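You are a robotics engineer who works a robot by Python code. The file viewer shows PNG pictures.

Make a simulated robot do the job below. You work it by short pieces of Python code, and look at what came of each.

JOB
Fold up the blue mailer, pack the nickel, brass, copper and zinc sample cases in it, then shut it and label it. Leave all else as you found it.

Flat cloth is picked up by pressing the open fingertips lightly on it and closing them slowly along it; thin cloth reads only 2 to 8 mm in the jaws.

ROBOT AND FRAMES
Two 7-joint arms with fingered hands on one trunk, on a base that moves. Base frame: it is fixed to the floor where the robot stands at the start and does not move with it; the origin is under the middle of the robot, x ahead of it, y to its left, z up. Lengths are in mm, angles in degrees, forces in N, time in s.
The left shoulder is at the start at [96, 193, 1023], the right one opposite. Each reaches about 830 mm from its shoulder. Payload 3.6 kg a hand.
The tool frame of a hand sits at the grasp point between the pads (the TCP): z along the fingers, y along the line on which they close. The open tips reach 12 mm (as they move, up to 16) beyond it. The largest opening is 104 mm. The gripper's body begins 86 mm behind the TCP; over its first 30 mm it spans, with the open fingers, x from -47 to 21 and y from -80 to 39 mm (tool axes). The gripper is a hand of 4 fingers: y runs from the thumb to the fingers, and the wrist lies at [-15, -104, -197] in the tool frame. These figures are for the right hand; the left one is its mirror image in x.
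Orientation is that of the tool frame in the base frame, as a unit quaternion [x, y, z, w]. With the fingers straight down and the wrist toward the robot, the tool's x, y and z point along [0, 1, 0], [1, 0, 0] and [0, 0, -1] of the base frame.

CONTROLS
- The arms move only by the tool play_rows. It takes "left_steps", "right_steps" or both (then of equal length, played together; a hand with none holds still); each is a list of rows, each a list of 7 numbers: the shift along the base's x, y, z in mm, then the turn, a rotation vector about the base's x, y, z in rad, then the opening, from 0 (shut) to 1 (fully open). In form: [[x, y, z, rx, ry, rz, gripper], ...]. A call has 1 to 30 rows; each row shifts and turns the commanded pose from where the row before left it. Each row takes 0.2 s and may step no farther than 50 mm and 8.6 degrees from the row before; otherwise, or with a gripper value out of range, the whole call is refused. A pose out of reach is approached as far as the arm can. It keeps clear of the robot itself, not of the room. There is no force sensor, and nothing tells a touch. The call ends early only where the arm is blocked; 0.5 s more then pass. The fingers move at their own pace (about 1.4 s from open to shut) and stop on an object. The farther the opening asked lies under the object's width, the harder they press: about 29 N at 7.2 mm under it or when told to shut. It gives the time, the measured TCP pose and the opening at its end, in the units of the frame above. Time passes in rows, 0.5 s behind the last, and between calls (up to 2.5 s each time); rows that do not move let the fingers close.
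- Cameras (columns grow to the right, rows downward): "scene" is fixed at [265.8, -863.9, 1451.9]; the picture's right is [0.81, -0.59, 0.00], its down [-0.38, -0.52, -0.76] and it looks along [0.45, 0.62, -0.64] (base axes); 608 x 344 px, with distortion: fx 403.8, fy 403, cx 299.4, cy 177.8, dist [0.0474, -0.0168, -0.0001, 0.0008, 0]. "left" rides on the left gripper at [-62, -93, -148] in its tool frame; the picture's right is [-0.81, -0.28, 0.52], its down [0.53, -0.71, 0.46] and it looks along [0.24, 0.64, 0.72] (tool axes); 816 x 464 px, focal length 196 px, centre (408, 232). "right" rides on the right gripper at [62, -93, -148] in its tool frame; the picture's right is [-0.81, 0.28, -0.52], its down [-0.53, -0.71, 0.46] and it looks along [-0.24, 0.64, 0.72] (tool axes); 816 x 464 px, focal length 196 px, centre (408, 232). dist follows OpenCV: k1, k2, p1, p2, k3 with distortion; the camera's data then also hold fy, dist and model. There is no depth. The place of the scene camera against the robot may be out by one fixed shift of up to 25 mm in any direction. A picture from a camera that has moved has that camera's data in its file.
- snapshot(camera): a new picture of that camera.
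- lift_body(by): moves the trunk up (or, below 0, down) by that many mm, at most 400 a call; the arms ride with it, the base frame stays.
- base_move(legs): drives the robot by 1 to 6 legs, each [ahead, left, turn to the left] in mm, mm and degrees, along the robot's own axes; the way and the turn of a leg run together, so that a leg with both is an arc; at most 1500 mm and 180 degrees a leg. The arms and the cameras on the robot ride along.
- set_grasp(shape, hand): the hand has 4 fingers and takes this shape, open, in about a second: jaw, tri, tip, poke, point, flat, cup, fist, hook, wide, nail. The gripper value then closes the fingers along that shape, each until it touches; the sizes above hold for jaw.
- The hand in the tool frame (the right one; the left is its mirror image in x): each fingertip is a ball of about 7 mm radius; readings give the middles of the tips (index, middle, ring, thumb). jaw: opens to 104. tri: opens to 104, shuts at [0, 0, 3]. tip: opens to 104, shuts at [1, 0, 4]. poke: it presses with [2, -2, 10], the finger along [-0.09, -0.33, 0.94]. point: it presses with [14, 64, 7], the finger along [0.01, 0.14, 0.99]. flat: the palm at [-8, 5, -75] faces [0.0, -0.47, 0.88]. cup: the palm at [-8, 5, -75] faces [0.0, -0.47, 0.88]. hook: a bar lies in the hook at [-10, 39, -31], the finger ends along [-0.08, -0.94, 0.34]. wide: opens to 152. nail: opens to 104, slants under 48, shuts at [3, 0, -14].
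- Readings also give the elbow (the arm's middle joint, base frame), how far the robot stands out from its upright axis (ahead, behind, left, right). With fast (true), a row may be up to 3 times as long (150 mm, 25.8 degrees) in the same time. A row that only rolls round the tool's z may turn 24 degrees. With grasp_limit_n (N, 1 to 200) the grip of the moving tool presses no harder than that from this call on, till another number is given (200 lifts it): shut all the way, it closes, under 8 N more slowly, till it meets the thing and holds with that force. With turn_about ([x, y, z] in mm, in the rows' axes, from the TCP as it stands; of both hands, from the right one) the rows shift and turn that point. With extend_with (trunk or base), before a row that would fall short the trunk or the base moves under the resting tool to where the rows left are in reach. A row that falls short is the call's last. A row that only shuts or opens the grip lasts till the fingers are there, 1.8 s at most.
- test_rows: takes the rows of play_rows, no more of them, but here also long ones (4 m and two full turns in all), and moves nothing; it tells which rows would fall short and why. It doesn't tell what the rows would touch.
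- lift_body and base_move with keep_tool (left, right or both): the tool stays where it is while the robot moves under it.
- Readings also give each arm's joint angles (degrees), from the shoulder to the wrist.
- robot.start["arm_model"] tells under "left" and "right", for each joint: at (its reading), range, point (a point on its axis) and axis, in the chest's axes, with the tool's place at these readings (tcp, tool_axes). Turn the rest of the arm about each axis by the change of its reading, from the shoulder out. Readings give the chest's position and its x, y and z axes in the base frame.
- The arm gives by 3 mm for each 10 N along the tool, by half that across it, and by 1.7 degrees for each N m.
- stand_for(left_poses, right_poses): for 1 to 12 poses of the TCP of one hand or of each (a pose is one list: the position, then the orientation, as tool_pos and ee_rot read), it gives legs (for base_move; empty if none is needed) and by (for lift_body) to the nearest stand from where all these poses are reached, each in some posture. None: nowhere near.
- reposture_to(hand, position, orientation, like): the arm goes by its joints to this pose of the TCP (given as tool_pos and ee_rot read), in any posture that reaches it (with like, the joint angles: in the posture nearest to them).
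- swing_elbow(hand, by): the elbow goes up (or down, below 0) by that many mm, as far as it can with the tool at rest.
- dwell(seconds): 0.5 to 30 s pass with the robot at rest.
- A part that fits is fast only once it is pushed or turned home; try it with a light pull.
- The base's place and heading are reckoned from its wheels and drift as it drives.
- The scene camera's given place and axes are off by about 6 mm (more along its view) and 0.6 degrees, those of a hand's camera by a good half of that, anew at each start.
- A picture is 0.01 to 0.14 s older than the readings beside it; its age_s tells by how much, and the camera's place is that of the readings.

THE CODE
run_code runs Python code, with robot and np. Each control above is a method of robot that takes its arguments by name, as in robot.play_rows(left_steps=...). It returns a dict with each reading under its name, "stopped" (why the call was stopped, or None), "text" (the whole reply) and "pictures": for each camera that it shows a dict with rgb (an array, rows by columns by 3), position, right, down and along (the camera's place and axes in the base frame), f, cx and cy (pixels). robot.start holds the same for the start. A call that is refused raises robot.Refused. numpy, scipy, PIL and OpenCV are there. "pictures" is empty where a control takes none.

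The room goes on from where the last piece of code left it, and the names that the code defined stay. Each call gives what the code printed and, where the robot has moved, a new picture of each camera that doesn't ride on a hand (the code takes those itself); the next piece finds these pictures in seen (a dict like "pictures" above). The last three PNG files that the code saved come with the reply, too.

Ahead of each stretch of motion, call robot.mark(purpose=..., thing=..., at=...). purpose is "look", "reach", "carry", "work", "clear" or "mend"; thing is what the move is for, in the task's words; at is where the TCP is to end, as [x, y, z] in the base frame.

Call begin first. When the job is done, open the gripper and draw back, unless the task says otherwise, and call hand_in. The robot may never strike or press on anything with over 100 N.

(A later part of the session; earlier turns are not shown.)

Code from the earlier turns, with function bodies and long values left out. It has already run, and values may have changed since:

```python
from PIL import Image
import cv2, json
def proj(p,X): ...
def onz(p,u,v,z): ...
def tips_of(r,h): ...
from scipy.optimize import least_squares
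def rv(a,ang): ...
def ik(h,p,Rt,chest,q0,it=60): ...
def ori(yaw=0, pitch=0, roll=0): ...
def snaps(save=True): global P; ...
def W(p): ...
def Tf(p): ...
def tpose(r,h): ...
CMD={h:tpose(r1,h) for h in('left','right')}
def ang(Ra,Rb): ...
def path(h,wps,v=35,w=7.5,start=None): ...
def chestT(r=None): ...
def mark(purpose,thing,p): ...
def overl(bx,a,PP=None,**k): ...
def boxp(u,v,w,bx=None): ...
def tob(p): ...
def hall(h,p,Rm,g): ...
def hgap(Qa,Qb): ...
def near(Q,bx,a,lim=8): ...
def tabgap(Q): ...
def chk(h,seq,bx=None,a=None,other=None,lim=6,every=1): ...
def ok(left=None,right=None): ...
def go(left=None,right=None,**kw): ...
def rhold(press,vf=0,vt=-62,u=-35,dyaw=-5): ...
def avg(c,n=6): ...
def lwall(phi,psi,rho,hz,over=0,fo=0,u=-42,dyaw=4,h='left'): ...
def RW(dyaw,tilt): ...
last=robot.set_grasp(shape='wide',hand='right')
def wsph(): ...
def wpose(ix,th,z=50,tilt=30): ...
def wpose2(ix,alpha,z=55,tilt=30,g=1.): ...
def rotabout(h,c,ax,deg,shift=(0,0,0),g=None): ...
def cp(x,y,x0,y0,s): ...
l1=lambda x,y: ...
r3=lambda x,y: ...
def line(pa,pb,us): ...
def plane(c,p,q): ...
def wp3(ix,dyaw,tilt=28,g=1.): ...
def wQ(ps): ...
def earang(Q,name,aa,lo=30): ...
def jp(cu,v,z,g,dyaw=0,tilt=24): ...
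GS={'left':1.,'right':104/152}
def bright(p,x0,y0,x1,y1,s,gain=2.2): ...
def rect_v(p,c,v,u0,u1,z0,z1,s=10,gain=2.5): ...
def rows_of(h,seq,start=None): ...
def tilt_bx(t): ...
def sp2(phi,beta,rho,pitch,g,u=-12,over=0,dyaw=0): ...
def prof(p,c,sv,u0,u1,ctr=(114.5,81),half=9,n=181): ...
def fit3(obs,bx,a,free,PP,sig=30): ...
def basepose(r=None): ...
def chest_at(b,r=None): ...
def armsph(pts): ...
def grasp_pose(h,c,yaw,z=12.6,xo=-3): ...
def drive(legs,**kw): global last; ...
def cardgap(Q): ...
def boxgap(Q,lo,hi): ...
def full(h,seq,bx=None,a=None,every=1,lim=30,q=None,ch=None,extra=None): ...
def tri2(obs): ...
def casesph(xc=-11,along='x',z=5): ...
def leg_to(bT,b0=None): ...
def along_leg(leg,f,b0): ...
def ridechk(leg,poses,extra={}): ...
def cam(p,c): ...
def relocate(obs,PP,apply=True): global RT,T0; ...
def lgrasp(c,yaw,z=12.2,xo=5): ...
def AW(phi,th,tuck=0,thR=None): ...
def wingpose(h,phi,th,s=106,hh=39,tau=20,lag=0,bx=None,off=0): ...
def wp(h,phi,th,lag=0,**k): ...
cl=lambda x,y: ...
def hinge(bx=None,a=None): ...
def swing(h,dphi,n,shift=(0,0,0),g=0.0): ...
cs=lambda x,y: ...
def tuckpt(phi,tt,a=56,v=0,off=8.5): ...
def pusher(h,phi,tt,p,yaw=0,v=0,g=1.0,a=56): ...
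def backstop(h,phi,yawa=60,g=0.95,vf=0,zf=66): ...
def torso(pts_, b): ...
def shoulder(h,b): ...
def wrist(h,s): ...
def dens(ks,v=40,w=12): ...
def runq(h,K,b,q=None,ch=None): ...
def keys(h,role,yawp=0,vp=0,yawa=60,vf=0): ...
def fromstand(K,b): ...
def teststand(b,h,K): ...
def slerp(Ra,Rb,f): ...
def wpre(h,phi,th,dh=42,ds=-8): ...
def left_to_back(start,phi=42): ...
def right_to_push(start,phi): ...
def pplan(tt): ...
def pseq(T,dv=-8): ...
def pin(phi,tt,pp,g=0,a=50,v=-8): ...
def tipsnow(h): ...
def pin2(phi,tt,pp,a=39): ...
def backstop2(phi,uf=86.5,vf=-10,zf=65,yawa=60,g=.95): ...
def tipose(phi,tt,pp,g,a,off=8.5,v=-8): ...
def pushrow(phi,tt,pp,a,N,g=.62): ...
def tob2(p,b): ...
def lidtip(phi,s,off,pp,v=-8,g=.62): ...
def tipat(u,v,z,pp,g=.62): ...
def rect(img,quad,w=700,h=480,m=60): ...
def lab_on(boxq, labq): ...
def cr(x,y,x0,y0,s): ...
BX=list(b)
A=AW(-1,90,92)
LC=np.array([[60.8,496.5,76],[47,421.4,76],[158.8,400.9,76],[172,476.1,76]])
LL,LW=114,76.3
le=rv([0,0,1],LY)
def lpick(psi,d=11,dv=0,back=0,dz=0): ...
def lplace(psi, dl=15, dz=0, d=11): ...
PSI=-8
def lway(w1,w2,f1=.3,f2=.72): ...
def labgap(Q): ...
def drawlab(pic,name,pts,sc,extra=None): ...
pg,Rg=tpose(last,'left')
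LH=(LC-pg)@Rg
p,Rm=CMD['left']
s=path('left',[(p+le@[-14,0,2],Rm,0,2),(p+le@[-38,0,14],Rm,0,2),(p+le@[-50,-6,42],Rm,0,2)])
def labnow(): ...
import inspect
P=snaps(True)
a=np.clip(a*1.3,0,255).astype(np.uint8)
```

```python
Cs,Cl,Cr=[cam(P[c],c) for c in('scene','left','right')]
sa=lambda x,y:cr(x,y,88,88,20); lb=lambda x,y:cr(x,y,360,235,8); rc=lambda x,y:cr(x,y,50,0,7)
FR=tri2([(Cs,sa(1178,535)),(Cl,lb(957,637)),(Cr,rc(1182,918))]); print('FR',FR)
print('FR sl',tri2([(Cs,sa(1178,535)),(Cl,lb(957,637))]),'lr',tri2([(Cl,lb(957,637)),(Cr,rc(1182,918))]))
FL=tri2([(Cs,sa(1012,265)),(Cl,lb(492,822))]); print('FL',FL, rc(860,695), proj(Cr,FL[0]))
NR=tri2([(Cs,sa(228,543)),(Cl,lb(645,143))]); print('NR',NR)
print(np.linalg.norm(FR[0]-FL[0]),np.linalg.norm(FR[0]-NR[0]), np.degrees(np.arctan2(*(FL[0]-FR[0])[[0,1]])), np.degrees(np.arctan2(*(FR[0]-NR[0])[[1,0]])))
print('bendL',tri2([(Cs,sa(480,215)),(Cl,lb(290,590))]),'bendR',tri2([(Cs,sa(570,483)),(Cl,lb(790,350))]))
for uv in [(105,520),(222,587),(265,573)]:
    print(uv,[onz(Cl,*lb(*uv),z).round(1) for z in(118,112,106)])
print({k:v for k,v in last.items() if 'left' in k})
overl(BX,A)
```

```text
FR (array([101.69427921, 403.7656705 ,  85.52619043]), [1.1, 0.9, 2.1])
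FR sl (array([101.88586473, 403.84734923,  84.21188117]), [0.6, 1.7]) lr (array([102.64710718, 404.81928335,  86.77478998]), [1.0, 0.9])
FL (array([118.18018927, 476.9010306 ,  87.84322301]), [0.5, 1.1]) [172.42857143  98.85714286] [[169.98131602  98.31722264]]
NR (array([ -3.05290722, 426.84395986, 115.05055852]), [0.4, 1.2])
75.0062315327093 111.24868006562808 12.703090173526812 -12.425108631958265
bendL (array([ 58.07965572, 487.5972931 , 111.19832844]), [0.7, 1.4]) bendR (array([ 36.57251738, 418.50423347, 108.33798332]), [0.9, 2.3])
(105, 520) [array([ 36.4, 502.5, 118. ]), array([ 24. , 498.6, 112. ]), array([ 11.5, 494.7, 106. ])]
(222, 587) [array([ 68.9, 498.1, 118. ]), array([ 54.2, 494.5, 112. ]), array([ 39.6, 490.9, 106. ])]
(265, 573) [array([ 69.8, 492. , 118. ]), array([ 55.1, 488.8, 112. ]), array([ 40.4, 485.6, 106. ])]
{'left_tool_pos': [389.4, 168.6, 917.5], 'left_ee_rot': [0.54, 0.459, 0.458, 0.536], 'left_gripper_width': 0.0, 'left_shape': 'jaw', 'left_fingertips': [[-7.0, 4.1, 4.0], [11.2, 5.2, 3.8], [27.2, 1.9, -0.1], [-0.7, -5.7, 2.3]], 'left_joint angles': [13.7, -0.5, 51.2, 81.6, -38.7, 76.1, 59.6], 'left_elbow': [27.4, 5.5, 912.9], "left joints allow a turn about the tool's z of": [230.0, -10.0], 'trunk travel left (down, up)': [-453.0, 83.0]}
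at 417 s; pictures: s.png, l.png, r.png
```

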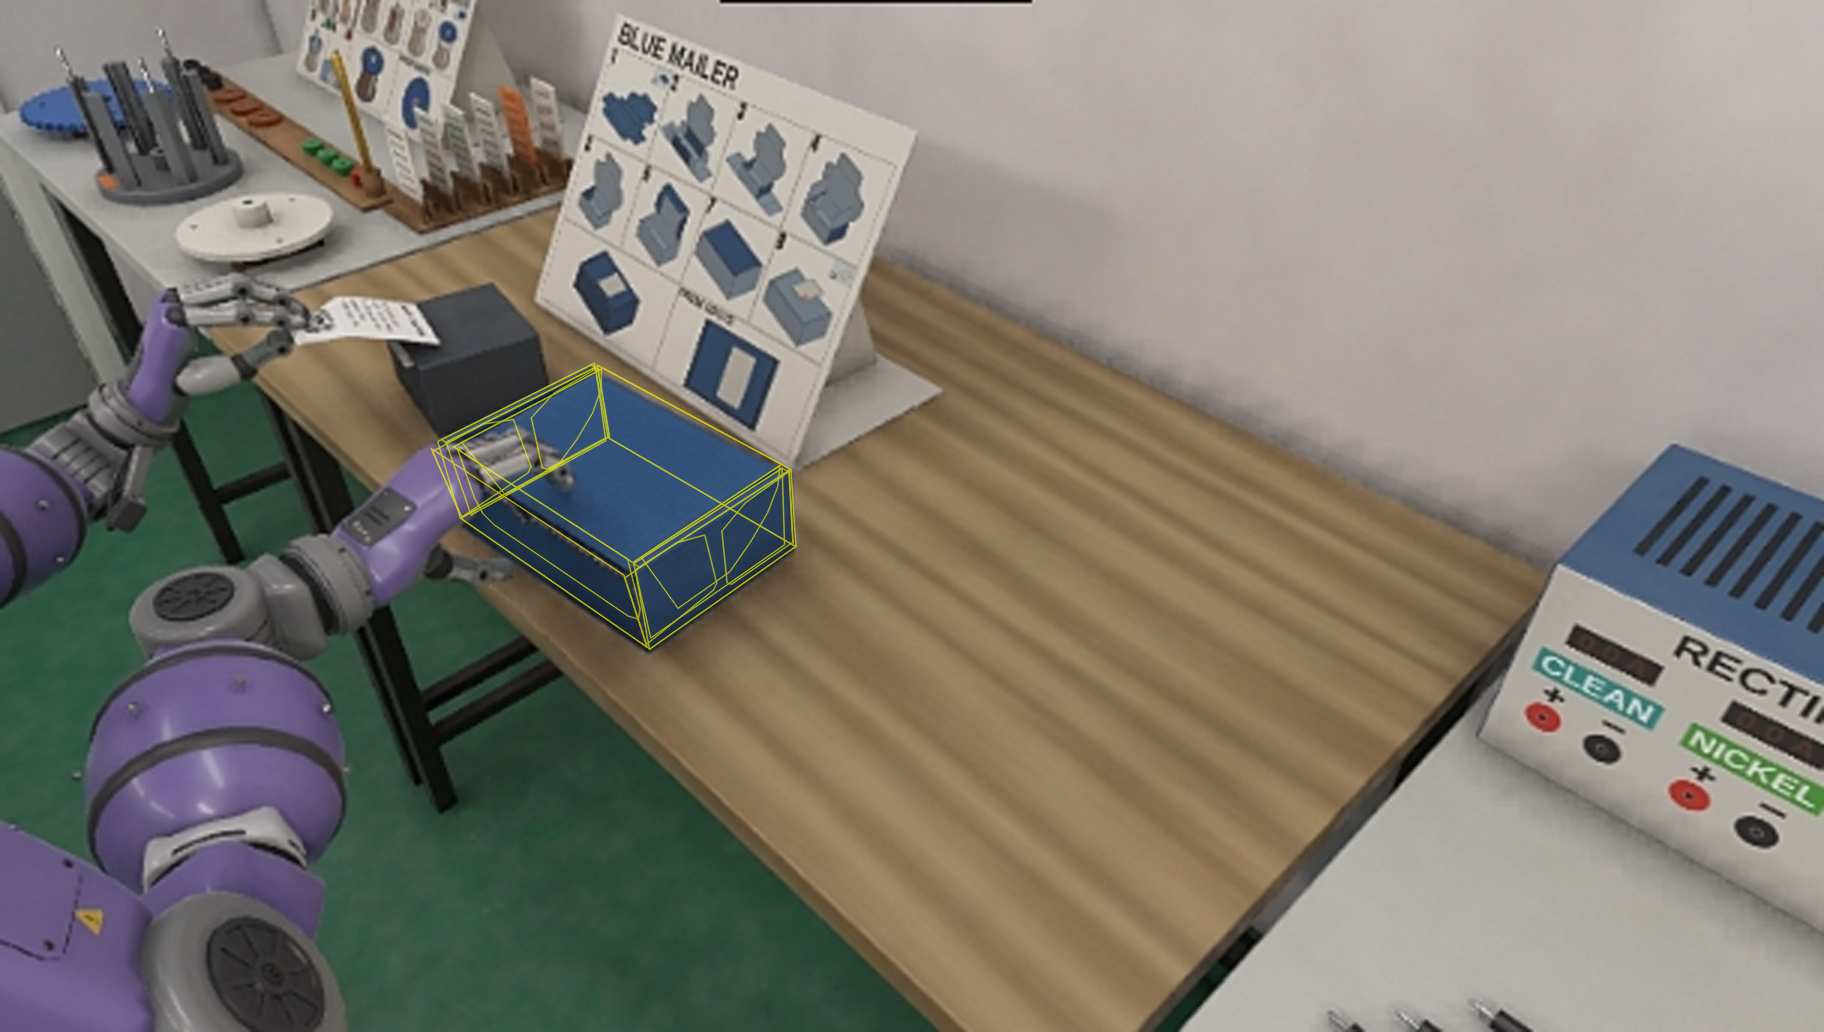

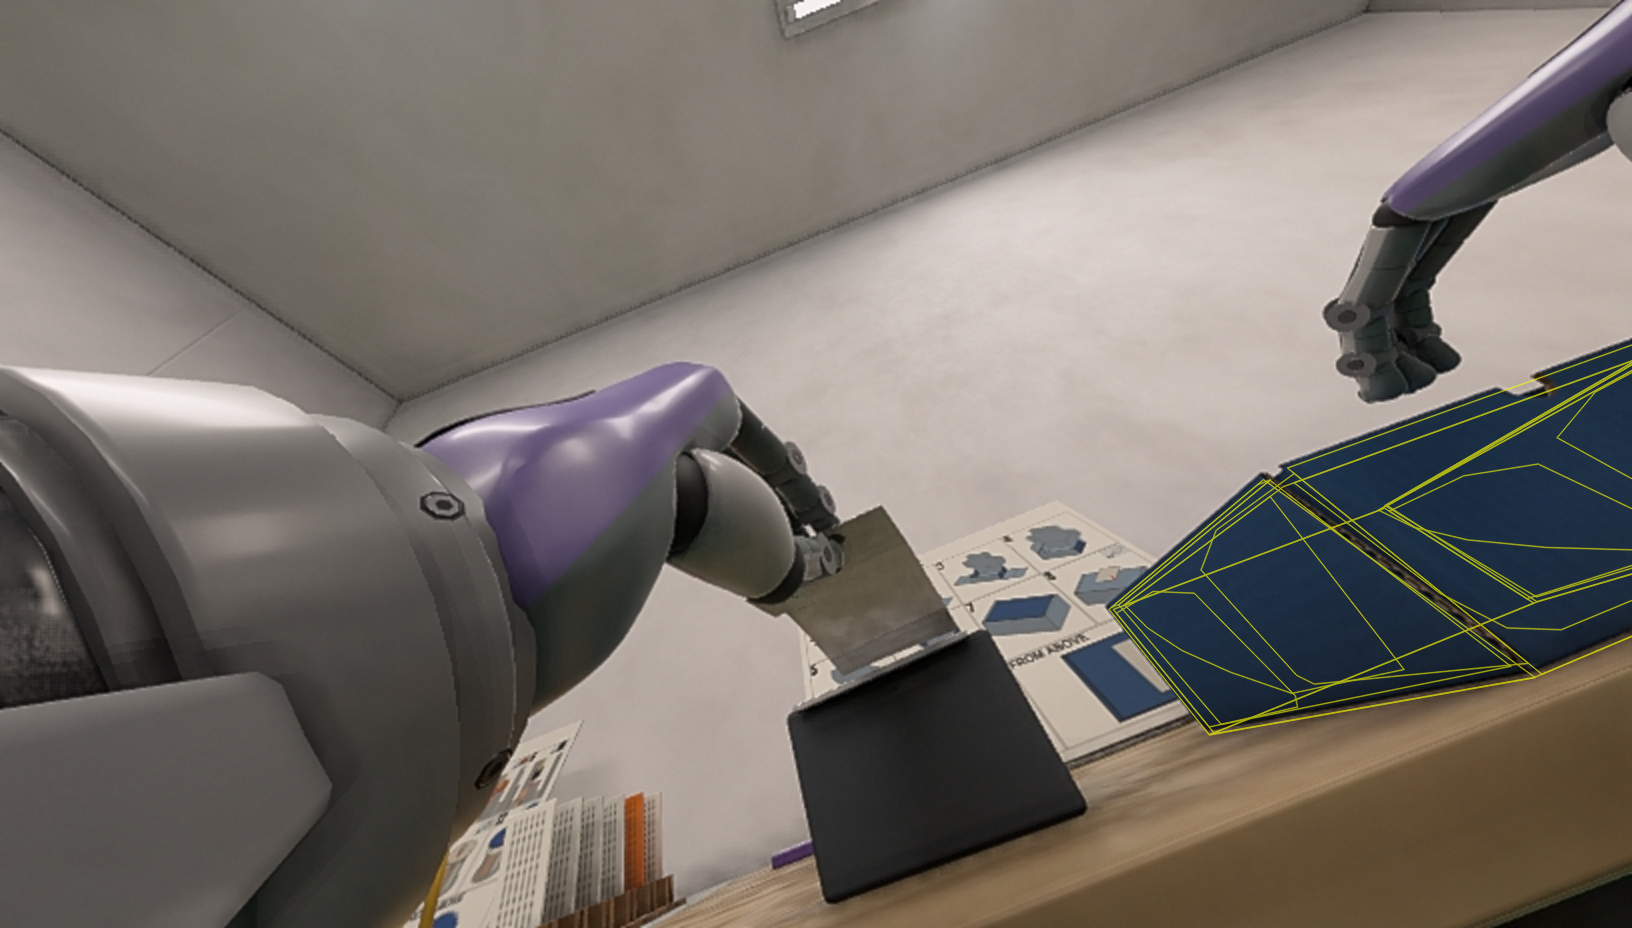

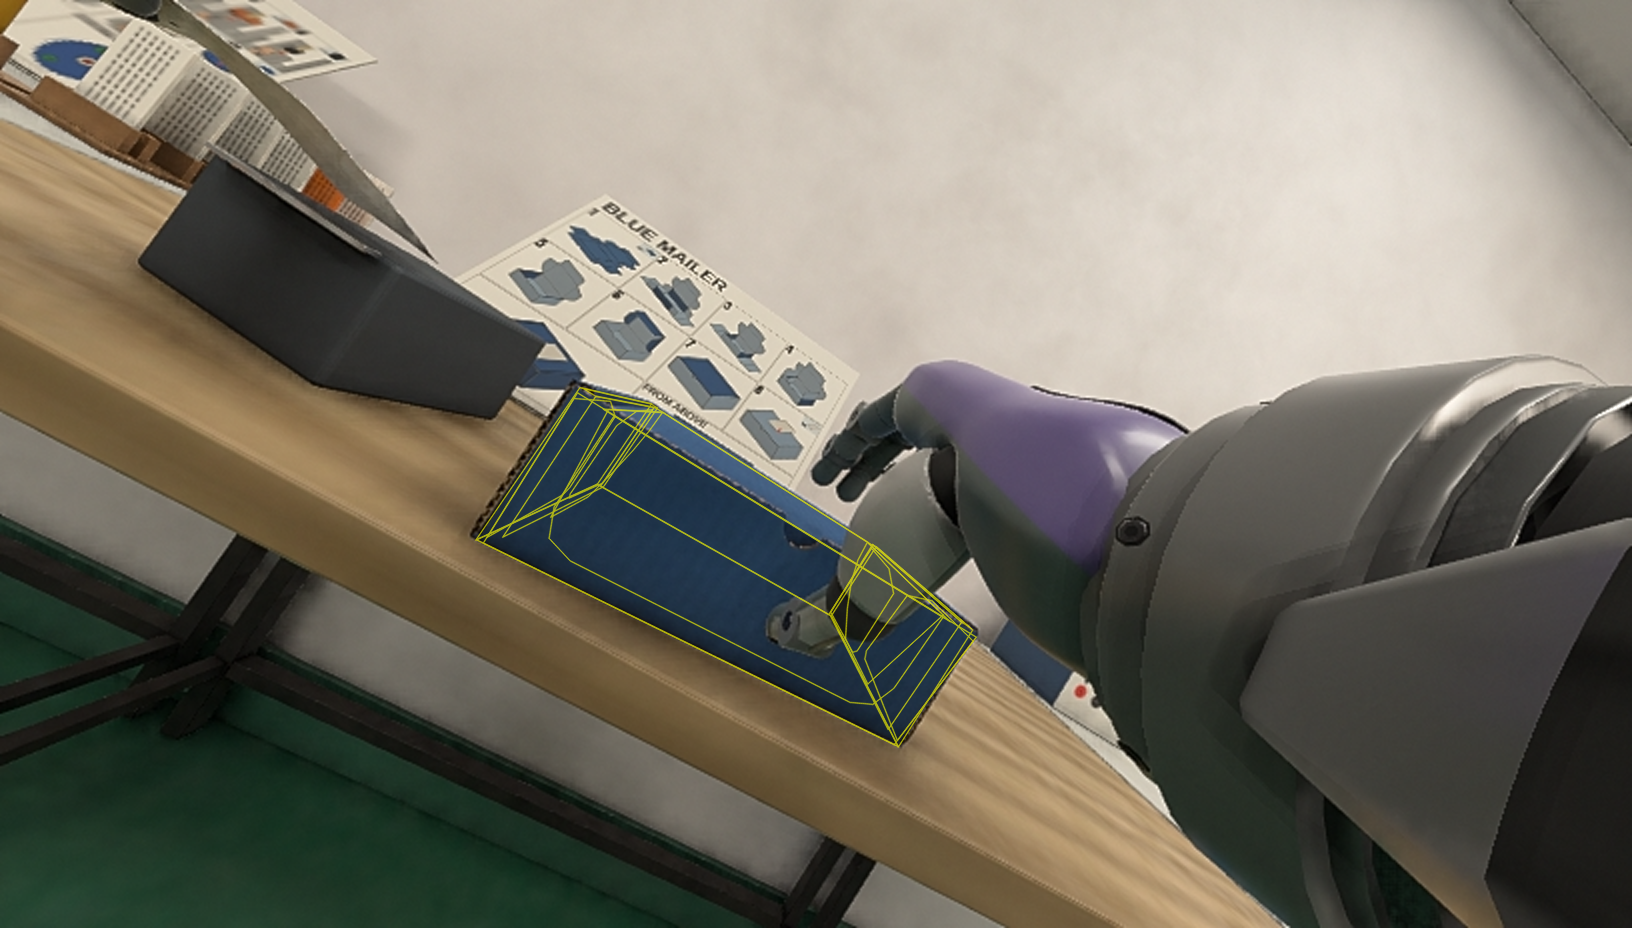

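```python
from scipy.optimize import minimize,brentq
pL0,RL0=tpose(last,'left'); Rl0=rv([0,0,1],-12.55); RREL=Rl0.T@RL0
def elast(al,k,Lf,h=None,N=16):
    ds=Lf/N
    def sh(t): return np.cumsum(np.cos(t))*ds,np.cumsum(np.sin(t))*ds
    def En(t):
        x,z=sh(t); d=np.diff(np.r_[np.radians(al),t]); w=np.r_[2,np.ones(N-1)]
        e=.5*np.sum(w*d*d)*N-k*np.sum(z-.5*ds*np.sin(t))/Lf/N
        if h is not None: e+=5*np.sum(np.maximum(z-h,0)**2)
        return e
    t=minimize(En,np.full(N,np.radians(al)),method='BFGS').x; x,z=sh(t); return np.r_[0,x],np.r_[0,z],t
s=least_squares(lambda a:[elast(0,*a)[0][-1]-96.5,elast(0,*a)[1][-1]-31],[2.5,102],diff_step=1e-3); KK,LF=s.x; print(s.x,s.fun)
for al,h in((0,None),(10,None),(15,None),(15,45),(15,35),(15,27),(20,None),(20,24),(25,22)):
    x,z,t=elast(al,KK,LF,h); print(al,h,round(x[-1],1),round(z[-1],1),round(np.degrees(t[-1]),1))
def llay(al,h,ufar=57,v=-19.5,lift=0,dyaw=0):
    # left pose: pinch h above the lid, far edge of the label at ufar
    x,z,t=elast(al,KK,LF,h); Rl=rv([0,0,1],BX[2]+dyaw)@rv([0,1,0],al); Rt=Rl@RREL
    c=boxp(ufar,v,80.5+h+lift)+rv([0,0,1],BX[2]+dyaw)@[-x[-1],-2.6,0]
    return c-Rt@[0,0,3],Rt
for al,h in((15,27),(15,25),(20,24),(20,22),(25,22),(25,20)):
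    p,Rm=llay(al,h); print(al,h,tob(p).round(1),near(hall('left',p,Rm,0),BX,A,12),near(hall('left',p,Rm,0.12),BX,A,12),round(tabgap(hall('left',p,Rm,0)),1))
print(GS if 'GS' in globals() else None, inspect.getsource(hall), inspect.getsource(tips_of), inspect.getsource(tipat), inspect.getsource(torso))
print({k:v for k,v in last.items() if 'right' in k})
```

```text
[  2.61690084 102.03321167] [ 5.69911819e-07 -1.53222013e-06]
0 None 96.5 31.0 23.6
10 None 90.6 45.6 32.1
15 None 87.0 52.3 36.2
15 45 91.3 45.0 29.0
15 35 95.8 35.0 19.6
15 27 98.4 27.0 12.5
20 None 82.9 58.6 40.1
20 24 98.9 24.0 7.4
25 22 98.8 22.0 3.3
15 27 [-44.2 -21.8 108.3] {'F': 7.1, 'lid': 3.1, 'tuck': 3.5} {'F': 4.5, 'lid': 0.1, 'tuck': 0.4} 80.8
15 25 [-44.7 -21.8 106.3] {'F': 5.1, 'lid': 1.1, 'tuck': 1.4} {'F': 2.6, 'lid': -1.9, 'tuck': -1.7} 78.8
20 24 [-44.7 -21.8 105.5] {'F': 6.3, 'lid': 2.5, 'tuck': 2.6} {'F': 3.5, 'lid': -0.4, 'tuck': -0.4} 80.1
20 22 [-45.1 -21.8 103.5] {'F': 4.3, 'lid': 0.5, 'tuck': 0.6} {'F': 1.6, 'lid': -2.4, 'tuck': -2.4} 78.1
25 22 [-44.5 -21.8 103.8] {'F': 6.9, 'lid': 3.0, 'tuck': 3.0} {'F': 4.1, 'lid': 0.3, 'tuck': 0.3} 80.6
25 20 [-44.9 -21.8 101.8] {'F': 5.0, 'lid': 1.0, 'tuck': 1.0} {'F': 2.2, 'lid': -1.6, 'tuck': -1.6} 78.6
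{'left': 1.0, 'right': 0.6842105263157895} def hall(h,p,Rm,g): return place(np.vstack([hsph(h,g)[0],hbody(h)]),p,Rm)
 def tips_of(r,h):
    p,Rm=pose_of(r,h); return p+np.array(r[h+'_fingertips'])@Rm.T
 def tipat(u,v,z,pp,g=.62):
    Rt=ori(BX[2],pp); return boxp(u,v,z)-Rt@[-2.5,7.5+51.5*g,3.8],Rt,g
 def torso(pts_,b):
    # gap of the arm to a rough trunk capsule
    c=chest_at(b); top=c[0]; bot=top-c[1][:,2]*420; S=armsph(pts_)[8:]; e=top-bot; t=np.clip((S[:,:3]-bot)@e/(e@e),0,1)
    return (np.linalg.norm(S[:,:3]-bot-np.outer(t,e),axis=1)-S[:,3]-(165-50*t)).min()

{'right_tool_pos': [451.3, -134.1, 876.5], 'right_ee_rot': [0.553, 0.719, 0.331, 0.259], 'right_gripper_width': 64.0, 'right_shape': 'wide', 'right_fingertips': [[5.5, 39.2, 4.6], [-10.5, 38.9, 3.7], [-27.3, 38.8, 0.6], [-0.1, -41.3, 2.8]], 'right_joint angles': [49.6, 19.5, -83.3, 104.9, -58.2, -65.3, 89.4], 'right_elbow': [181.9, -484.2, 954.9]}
at 417 s; pictures: none, as the robot has not moved
```

```python
ch=chestT(); qr=np.array(last['right_joint angles']); ql=np.array(last['left_joint angles'])
PLY=llay(20,26)
for yw in(6,35,50,65,95):
  for pp in (0,):
    for u in(43,-43):
        Rm=ori(yw,pp); p=boxp(u,-19.5,88)
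        q=qr
        for s in path('right',[(boxp(-60,-30,190),ori(20,25),.5),(p,Rm,.3)]): q,e,er,mg,pts=ik('right',s[0],s[1],ch,q,it=12)
        print(yw,pp,u,q.round().astype(int).tolist(),round(e),round(er),'mg',round(mg),pts[3].round(),'gap',round(hgap(hall('right',p,Rm,.3),hall('left',*PLY,0))),'card',cardgap(hall('right',p,Rm,.3)))
pH,RH=llay(20,58.6,lift=16)
print(tob(pH))
SL=path('left',[(pL0+[0,-5,32],slerp(RL0,RH,.05),0,2),(np.array([45,330,168.]),slerp(RL0,RH,.5),0),(pH,RH,0)],v=35)
full('left',SL,every=2)
full('left',path('left',[(*PLY,0,3)],start=(pH,RH,0)),q=ik('left',pH,RH,ch,ql,it=60)[0])
```

```text
6 0 43 [82, 1, -70, 70, 28, -69, 48] 0 0 mg 24 [-143.  -83.  275.] gap 34 card 101.6
6 0 -43 [75, 10, -71, 95, 22, -82, 56] 0 0 mg 33 [-175. -129.  241.] gap -16 card 175.2
35 0 43 [87, 6, -74, 66, 54, -54, 13] 0 0 mg 29 [-137. -109.  295.] gap 40 card 96.2
35 0 -43 [81, 17, -74, 93, 43, -63, 28] 0 0 mg 40 [-169. -166.  269.] gap -20 card 170.3
50 0 43 [89, 5, -74, 59, 70, -52, -13] 0 0 mg 28 [-132. -105.  305.] gap 46 card 97.1
50 0 -43 [84, 18, -76, 89, 58, -56, 7] 0 0 mg 41 [-164. -172.  283.] gap -16 card 170.9
65 0 43 [91, 1, -72, 47, 85, -57, -40] 0 0 mg 24 [-125.  -84.  315.] gap 53 card 98.5
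65 0 -43 [86, 17, -77, 82, 74, -55, -17] 0 0 mg 40 [-156. -167.  293.] gap -12 card 172.0
95 0 43 [98, -19, -66, 2, 98, -76, -94] 25 0 mg 0 [-118.   19.  363.] gap 62 card 106.5
95 0 -43 [88, 9, -73, 63, 95, -69, -61] 0 0 mg 32 [-138. -126.  302.] gap -6 card 180.1
[-28.73200675 -21.81533152 156.1361447 ]
   l 0 [13, 458, 137] [9, 2, 45, 88, -32, 69, 58] e 0 0 mg 25 el [-394, 367, 118] {}
   l 2 [16, 438, 157] [1, 4, 37, 99, -24, 55, 51] e 0 0 mg 27 el [-430, 380, 128] {}
   l 4 [36, 366, 167] [-3, 1, 23, 111, -20, 37, 37] e 0 0 mg 24 el [-449, 363, 131] {}
   l 6 [53, 299, 168] [-2, -3, 11, 116, -13, 25, 19] e 0 0 mg 20 el [-447, 336, 129] {}
   l 8 [68, 236, 166] [2, -9, 2, 116, -4, 18, -2] e 0 0 mg 14 el [-436, 295, 126] {}
   l 10 [83, 172, 161] [6, -16, -5, 111, 13, 17, -30] e 0 0 mg 7 el [-421, 248, 131] {}
   l 11 [90, 141, 156] [8, -19, -9, 107, 27, 19, -48] e 0 0 mg 4 el [-410, 232, 133] {}
   l 0 [85, 140, 140] [14, 2, -26, 104, 67, 38, -75] e 0 0 mg 25 el [-368, 327, 112] {}
   l 1 [80, 140, 124] [15, 5, -30, 102, 68, 44, -73] e 0 0 mg 28 el [-359, 344, 112] {'hand-lid': 20.6}
   l 2 [75, 139, 108] [16, 8, -33, 99, 69, 48, -71] e 0 0 mg 31 el [-352, 354, 112] {'hand-lid': 4.5}
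at 417 s; pictures: none, as the robot has not moved
```

```python
pR0,RR0=CMD['right']; print(tob(pR0).round(1))
RSB=ori(40,0); pSB=boxp(48,-50,150)
SR=path('right',[(pR0+[-8,-8,45],ori(10,42),.58,2),(boxp(-45,-65,170),ori(25,18),.45),(pSB,RSB,.3)],v=35)
SL=path('left',[(pL0+[0,-2,30],slerp(RL0,RH,.03),0,2),(np.array([25,410,162.]),slerp(RL0,RH,.15),0,3),(np.array([55,290,168.]),slerp(RL0,RH,.6),0),(pH,RH,0)],v=35)
print(len(SR),len(SL))
full('right',SR,every=1)
print([round(hgap(hall('left',*SL[i]),hall('right',*SR[min(i,len(SR)-1)]))) for i in range(len(SL))])
q,e,er,mg,pts=ik('right',pSB,RSB,ch,np.array([87,6,-74,66,54,-54,13.]),it=40)
im=cv2.resize(P['scene']['rgb'],None,fx=3,fy=3,interpolation=cv2.INTER_CUBIC)
for Q,col in((np.vstack([hall('right',pSB,RSB,.3),armsph(pts)]),(255,0,0)),(hall('left',pH,RH,0),(0,255,0))):
    for s_ in Q:
        uv=(proj(Cs,s_[:3])[0]+.5)*3; r_=s_[3]*404*3/((s_[:3]-Cs['position'])@Cs['along']); cv2.circle(im,tuple(np.int32(uv)),int(r_),col,1)
TG=np.array([boxp(u,v,80.5) for u,v in((-57,18.65),(-57,-57.65),(57,-57.65),(57,18.65))])
cv2.polylines(im,[np.int32((proj(Cs,TG)+.5)*3)],True,(255,255,255),2)
Image.fromarray(im).save('s.png')
print(ok(SL,SR))
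```

```text
[-91.3  -6.3  77.3]
10 14
   r 0 [20, 147, 102] [47, 21, -77, 114, -49, -63, 78] e 0 0 mg 30 el [-306, -163, 153] {}
   r 1 [18, 142, 122] [47, 22, -72, 119, -39, -63, 68] e 0 0 mg 25 el [-306, -168, 155] {}
   r 2 [24, 132, 139] [51, 24, -68, 124, -23, -64, 58] e 0 0 mg 20 el [-290, -182, 169] {}
   r 3 [39, 116, 154] [58, 27, -64, 124, -5, -65, 51] e 0 0 mg 20 el [-265, -200, 193] {}
   r 4 [58, 102, 166] [65, 28, -62, 121, 12, -64, 46] e 0 0 mg 23 el [-240, -215, 223] {}
   r 5 [78, 96, 170] [73, 28, -63, 114, 26, -63, 39] e 0 0 mg 30 el [-215, -219, 251] {}
   r 6 [97, 97, 169] [79, 26, -64, 107, 36, -62, 33] e 0 0 mg 37 el [-194, -212, 272] {}
   r 7 [119, 101, 167] [84, 23, -66, 97, 46, -61, 24] e 0 0 mg 46 el [-173, -198, 291] {}
   r 8 [143, 108, 161] [89, 18, -68, 84, 55, -60, 15] e 0 0 mg 41 el [-151, -173, 309] {}
   r 9 [169, 120, 150] [92, 10, -70, 68, 63, -60, 3] e 0 0 mg 33 el [-131, -134, 325] {}
[237, 251, 270, 281, 275, 258, 229, 198, 170, 147, 121, 95, 70, 45]
True
at 417 s; pictures: scene, s.png
```

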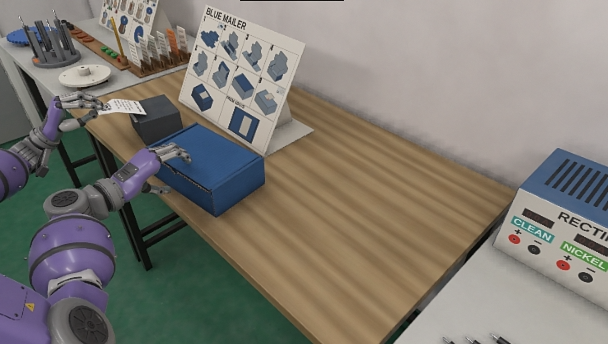

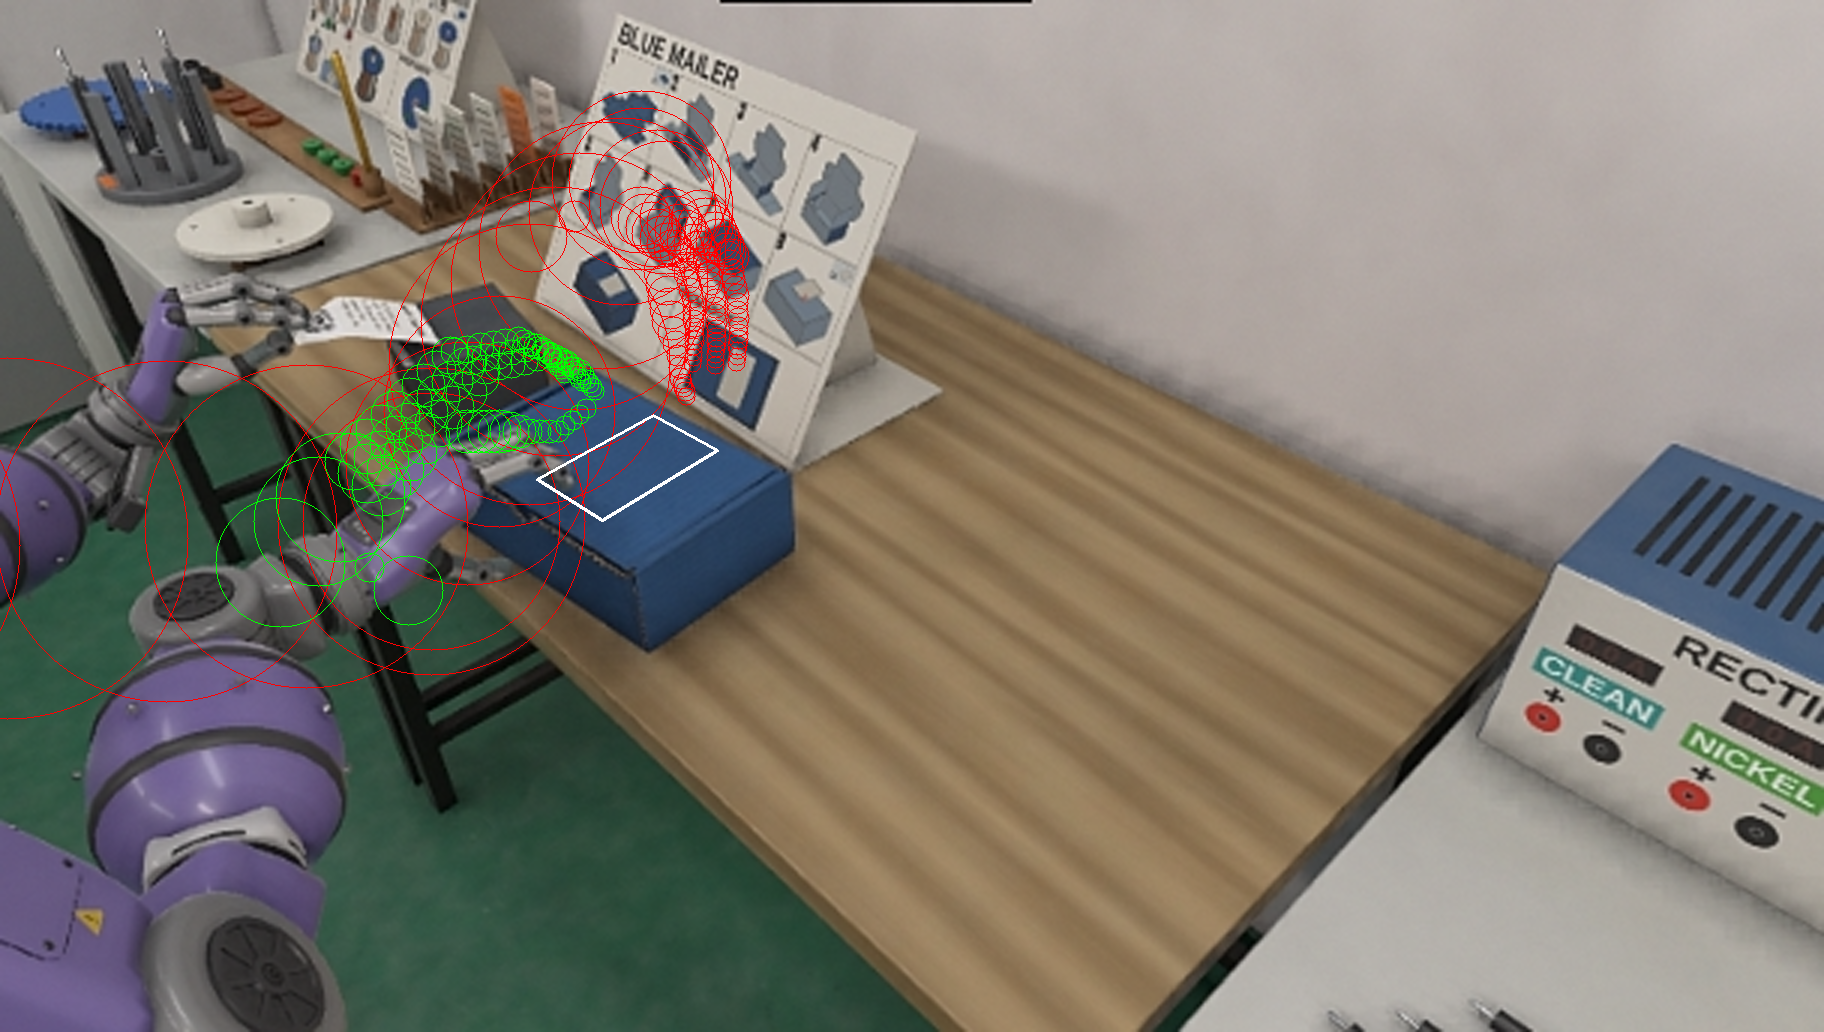

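```python
pSB=boxp(48,-50,158)
SR=path('right',[(pR0+[-8,-8,45],ori(10,42),.58,2),(boxp(-45,-65,172),ori(25,18),.45),(pSB,RSB,.3)],v=35)
SL=path('left',[(pL0+[0,-2,30],slerp(RL0,RH,.03),0,2),(np.array([25,410,162.]),slerp(RL0,RH,.15),0,3),(np.array([55,290,168.]),slerp(RL0,RH,.6),0),(pH+[0,22,3],slerp(RL0,RH,.95),0),(pH,RH,0,2)],v=35)
mark('carry','label',pH)
r=go(left=SL,right=SR)
print(r['stopped'],tob(tpose(r,'left')[0]).round(1),tob(pH).round(1),ang(tpose(r,'left')[1],RH),r['left_joint angles'],r['right_joint angles'],r['left_fingertips'])
P=snaps(True)
```

```text
left err [-1.7 -0.9  0.2] w 0.0 [[-25.9, -30.1, 159.0], [-24.1, -11.9, 159.5], [-27.4, 4.4, 157.3], [-30.3, -23.6, 150.2]]
  right err [1.  1.3 0.3] w 30.5 [[62.9, -30.9, 153.8], [74.6, -44.5, 154.7], [82.3, -57.4, 158.1], [28.8, -62.1, 155.6]]
  t 423.2 None []
None [-30.4 -22.7 156.3] [-28.7 -21.8 156.1] 0.03793306860179824 [20.7, 12.0, -36.6, 106.7, 83.0, 49.7, -84.2] [97.6, 10.9, -77.8, 68.3, 69.3, -56.1, 5.3] [[-7.0, 4.1, 4.0], [11.2, 5.2, 3.8], [27.2, 1.9, -0.1], [-0.7, -5.7, 2.3]]
at 423 s; pictures: scene, s.png, l.png, r.png
```

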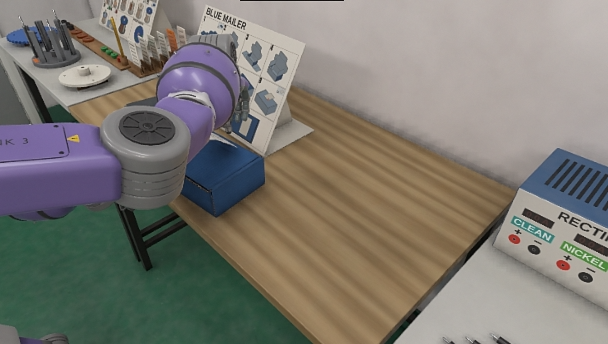

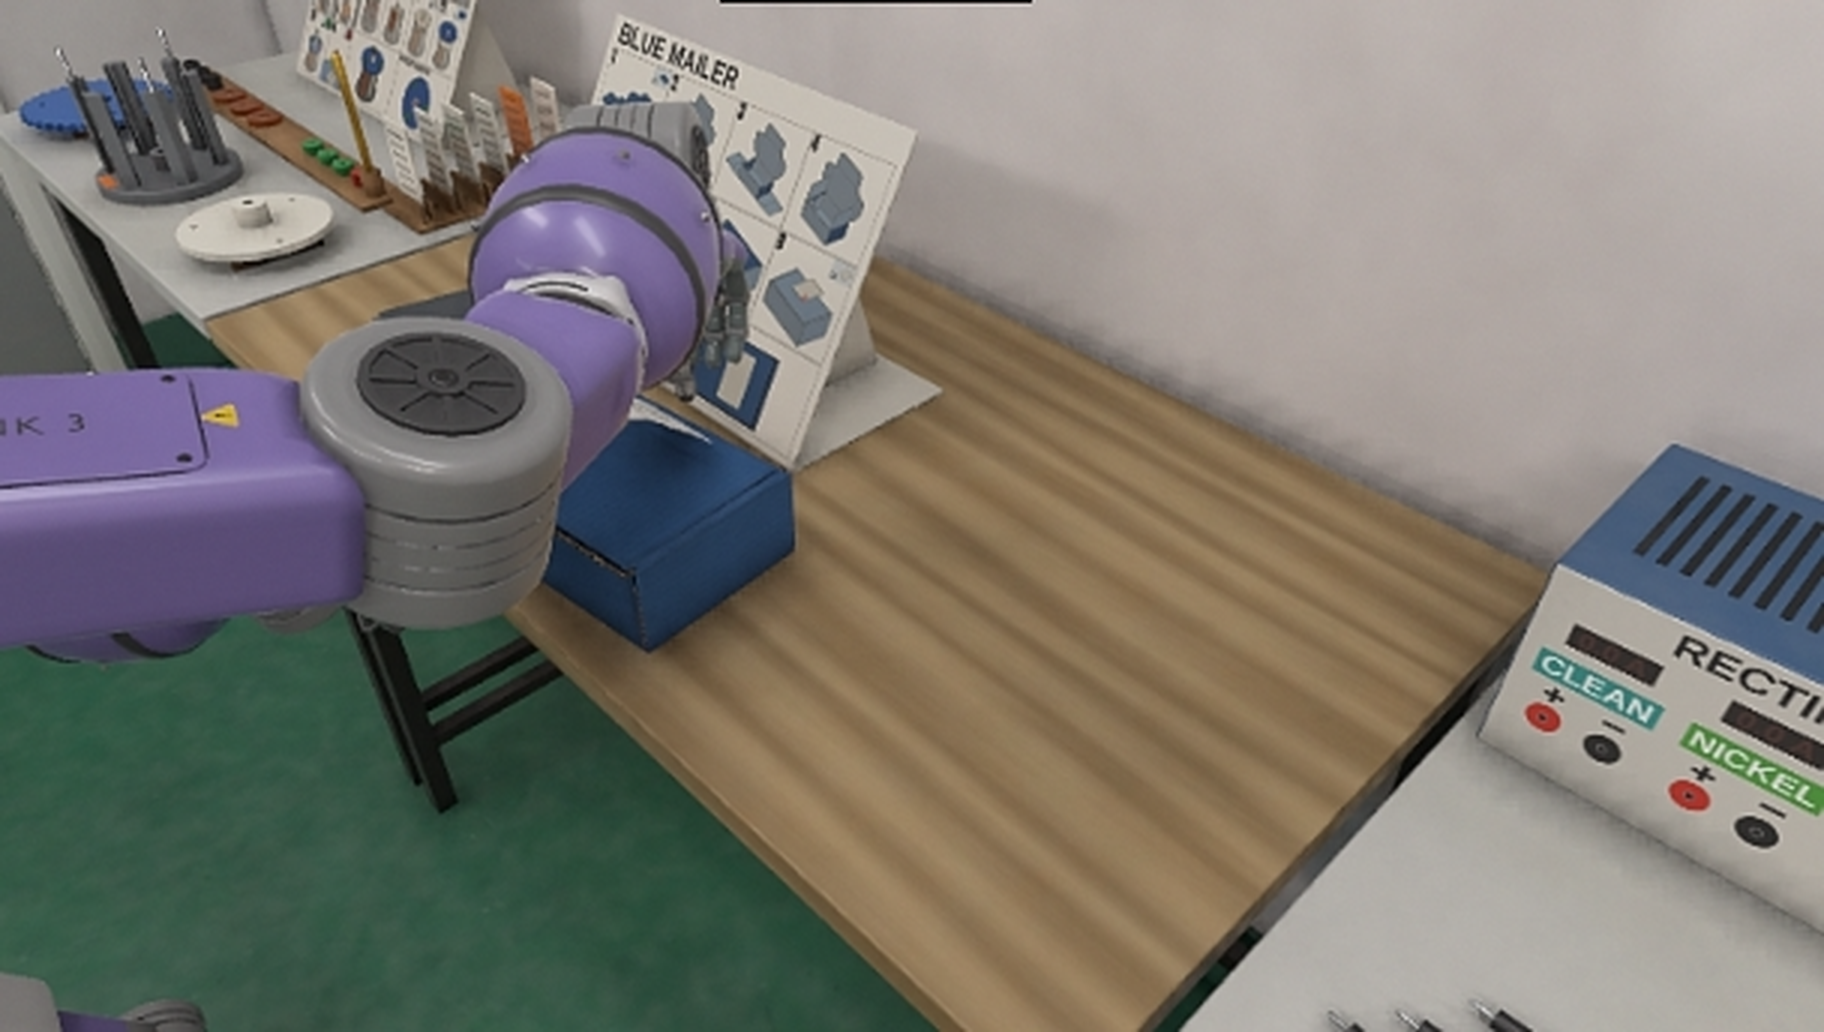

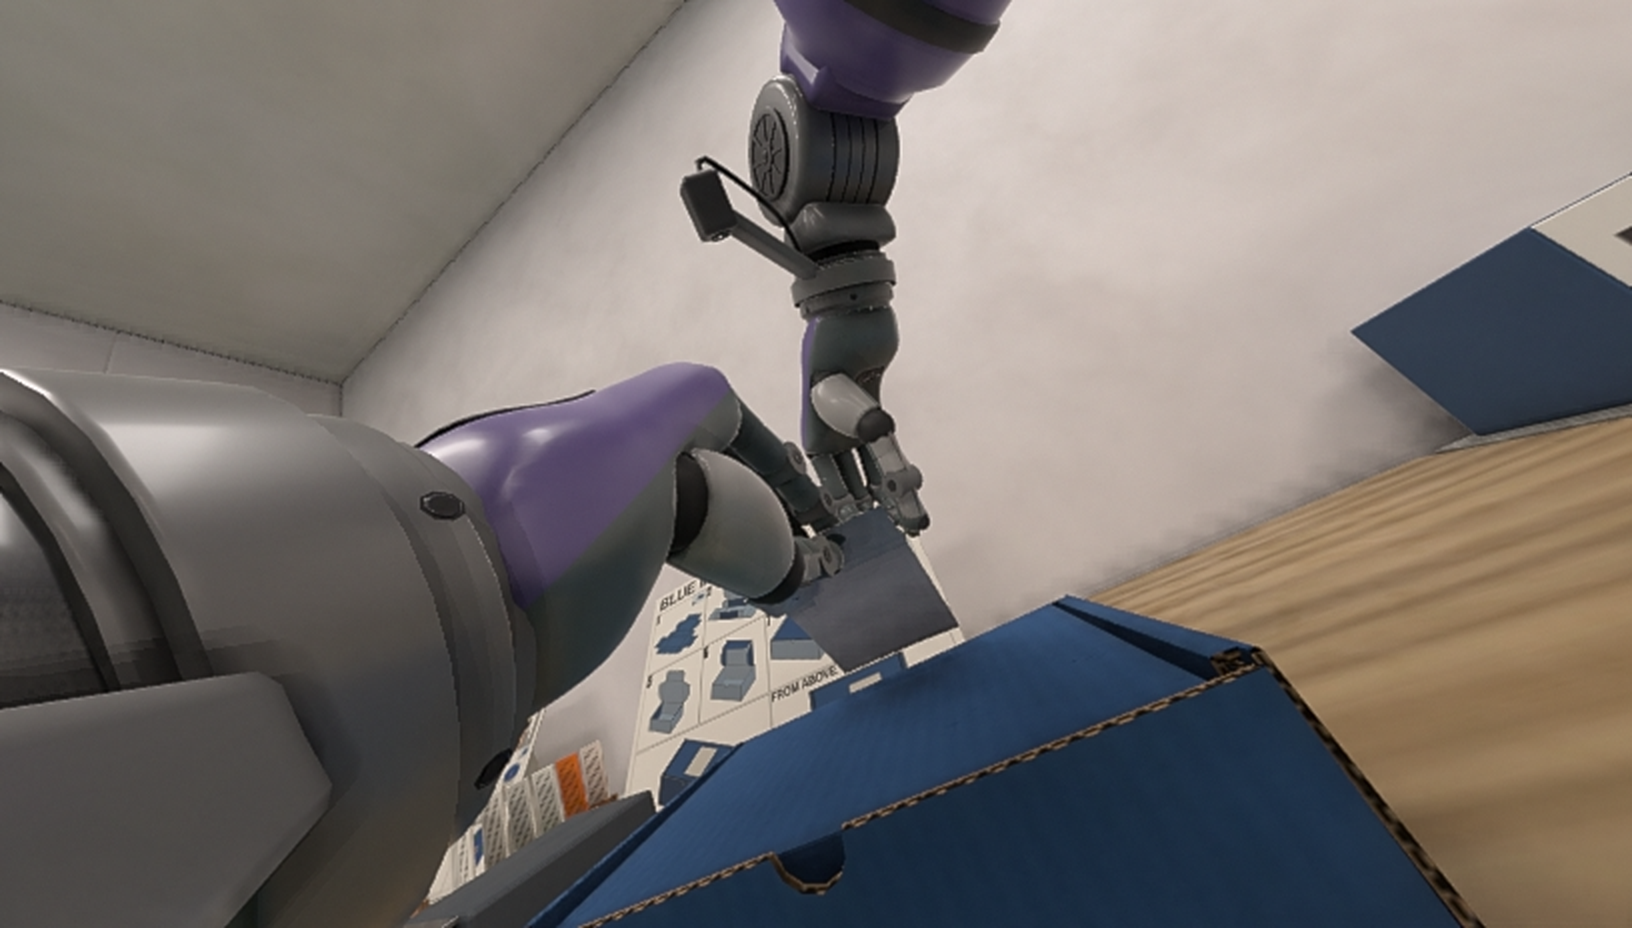

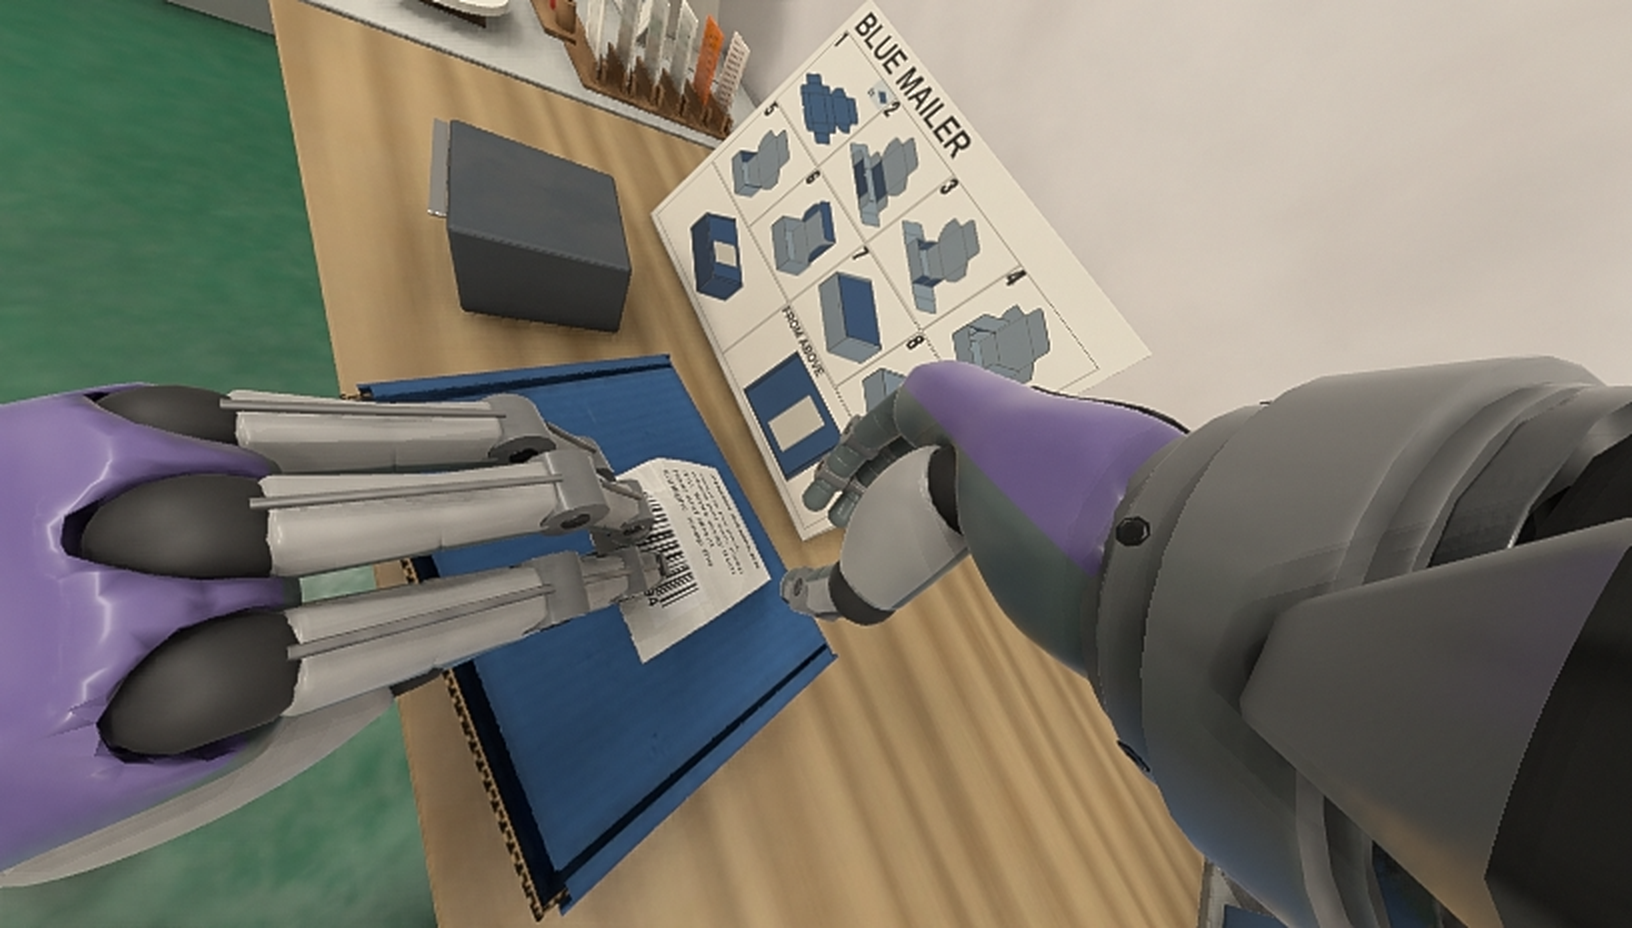

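```python
Cs,Cl,Cr=[cam(P[c],c) for c in('scene','left','right')]
Image.fromarray(bright(P['right'],170,165,430,464,4,1.3)).save('a.png')
Image.fromarray(bright(P['left'],360,240,660,380,5,1.6)).save('b.png')
Image.fromarray(bright(P['right'],360,165,430,250,12,1.2)).save('c.png')
```

```text
at 423 s; pictures: a.png, b.png, c.png
```

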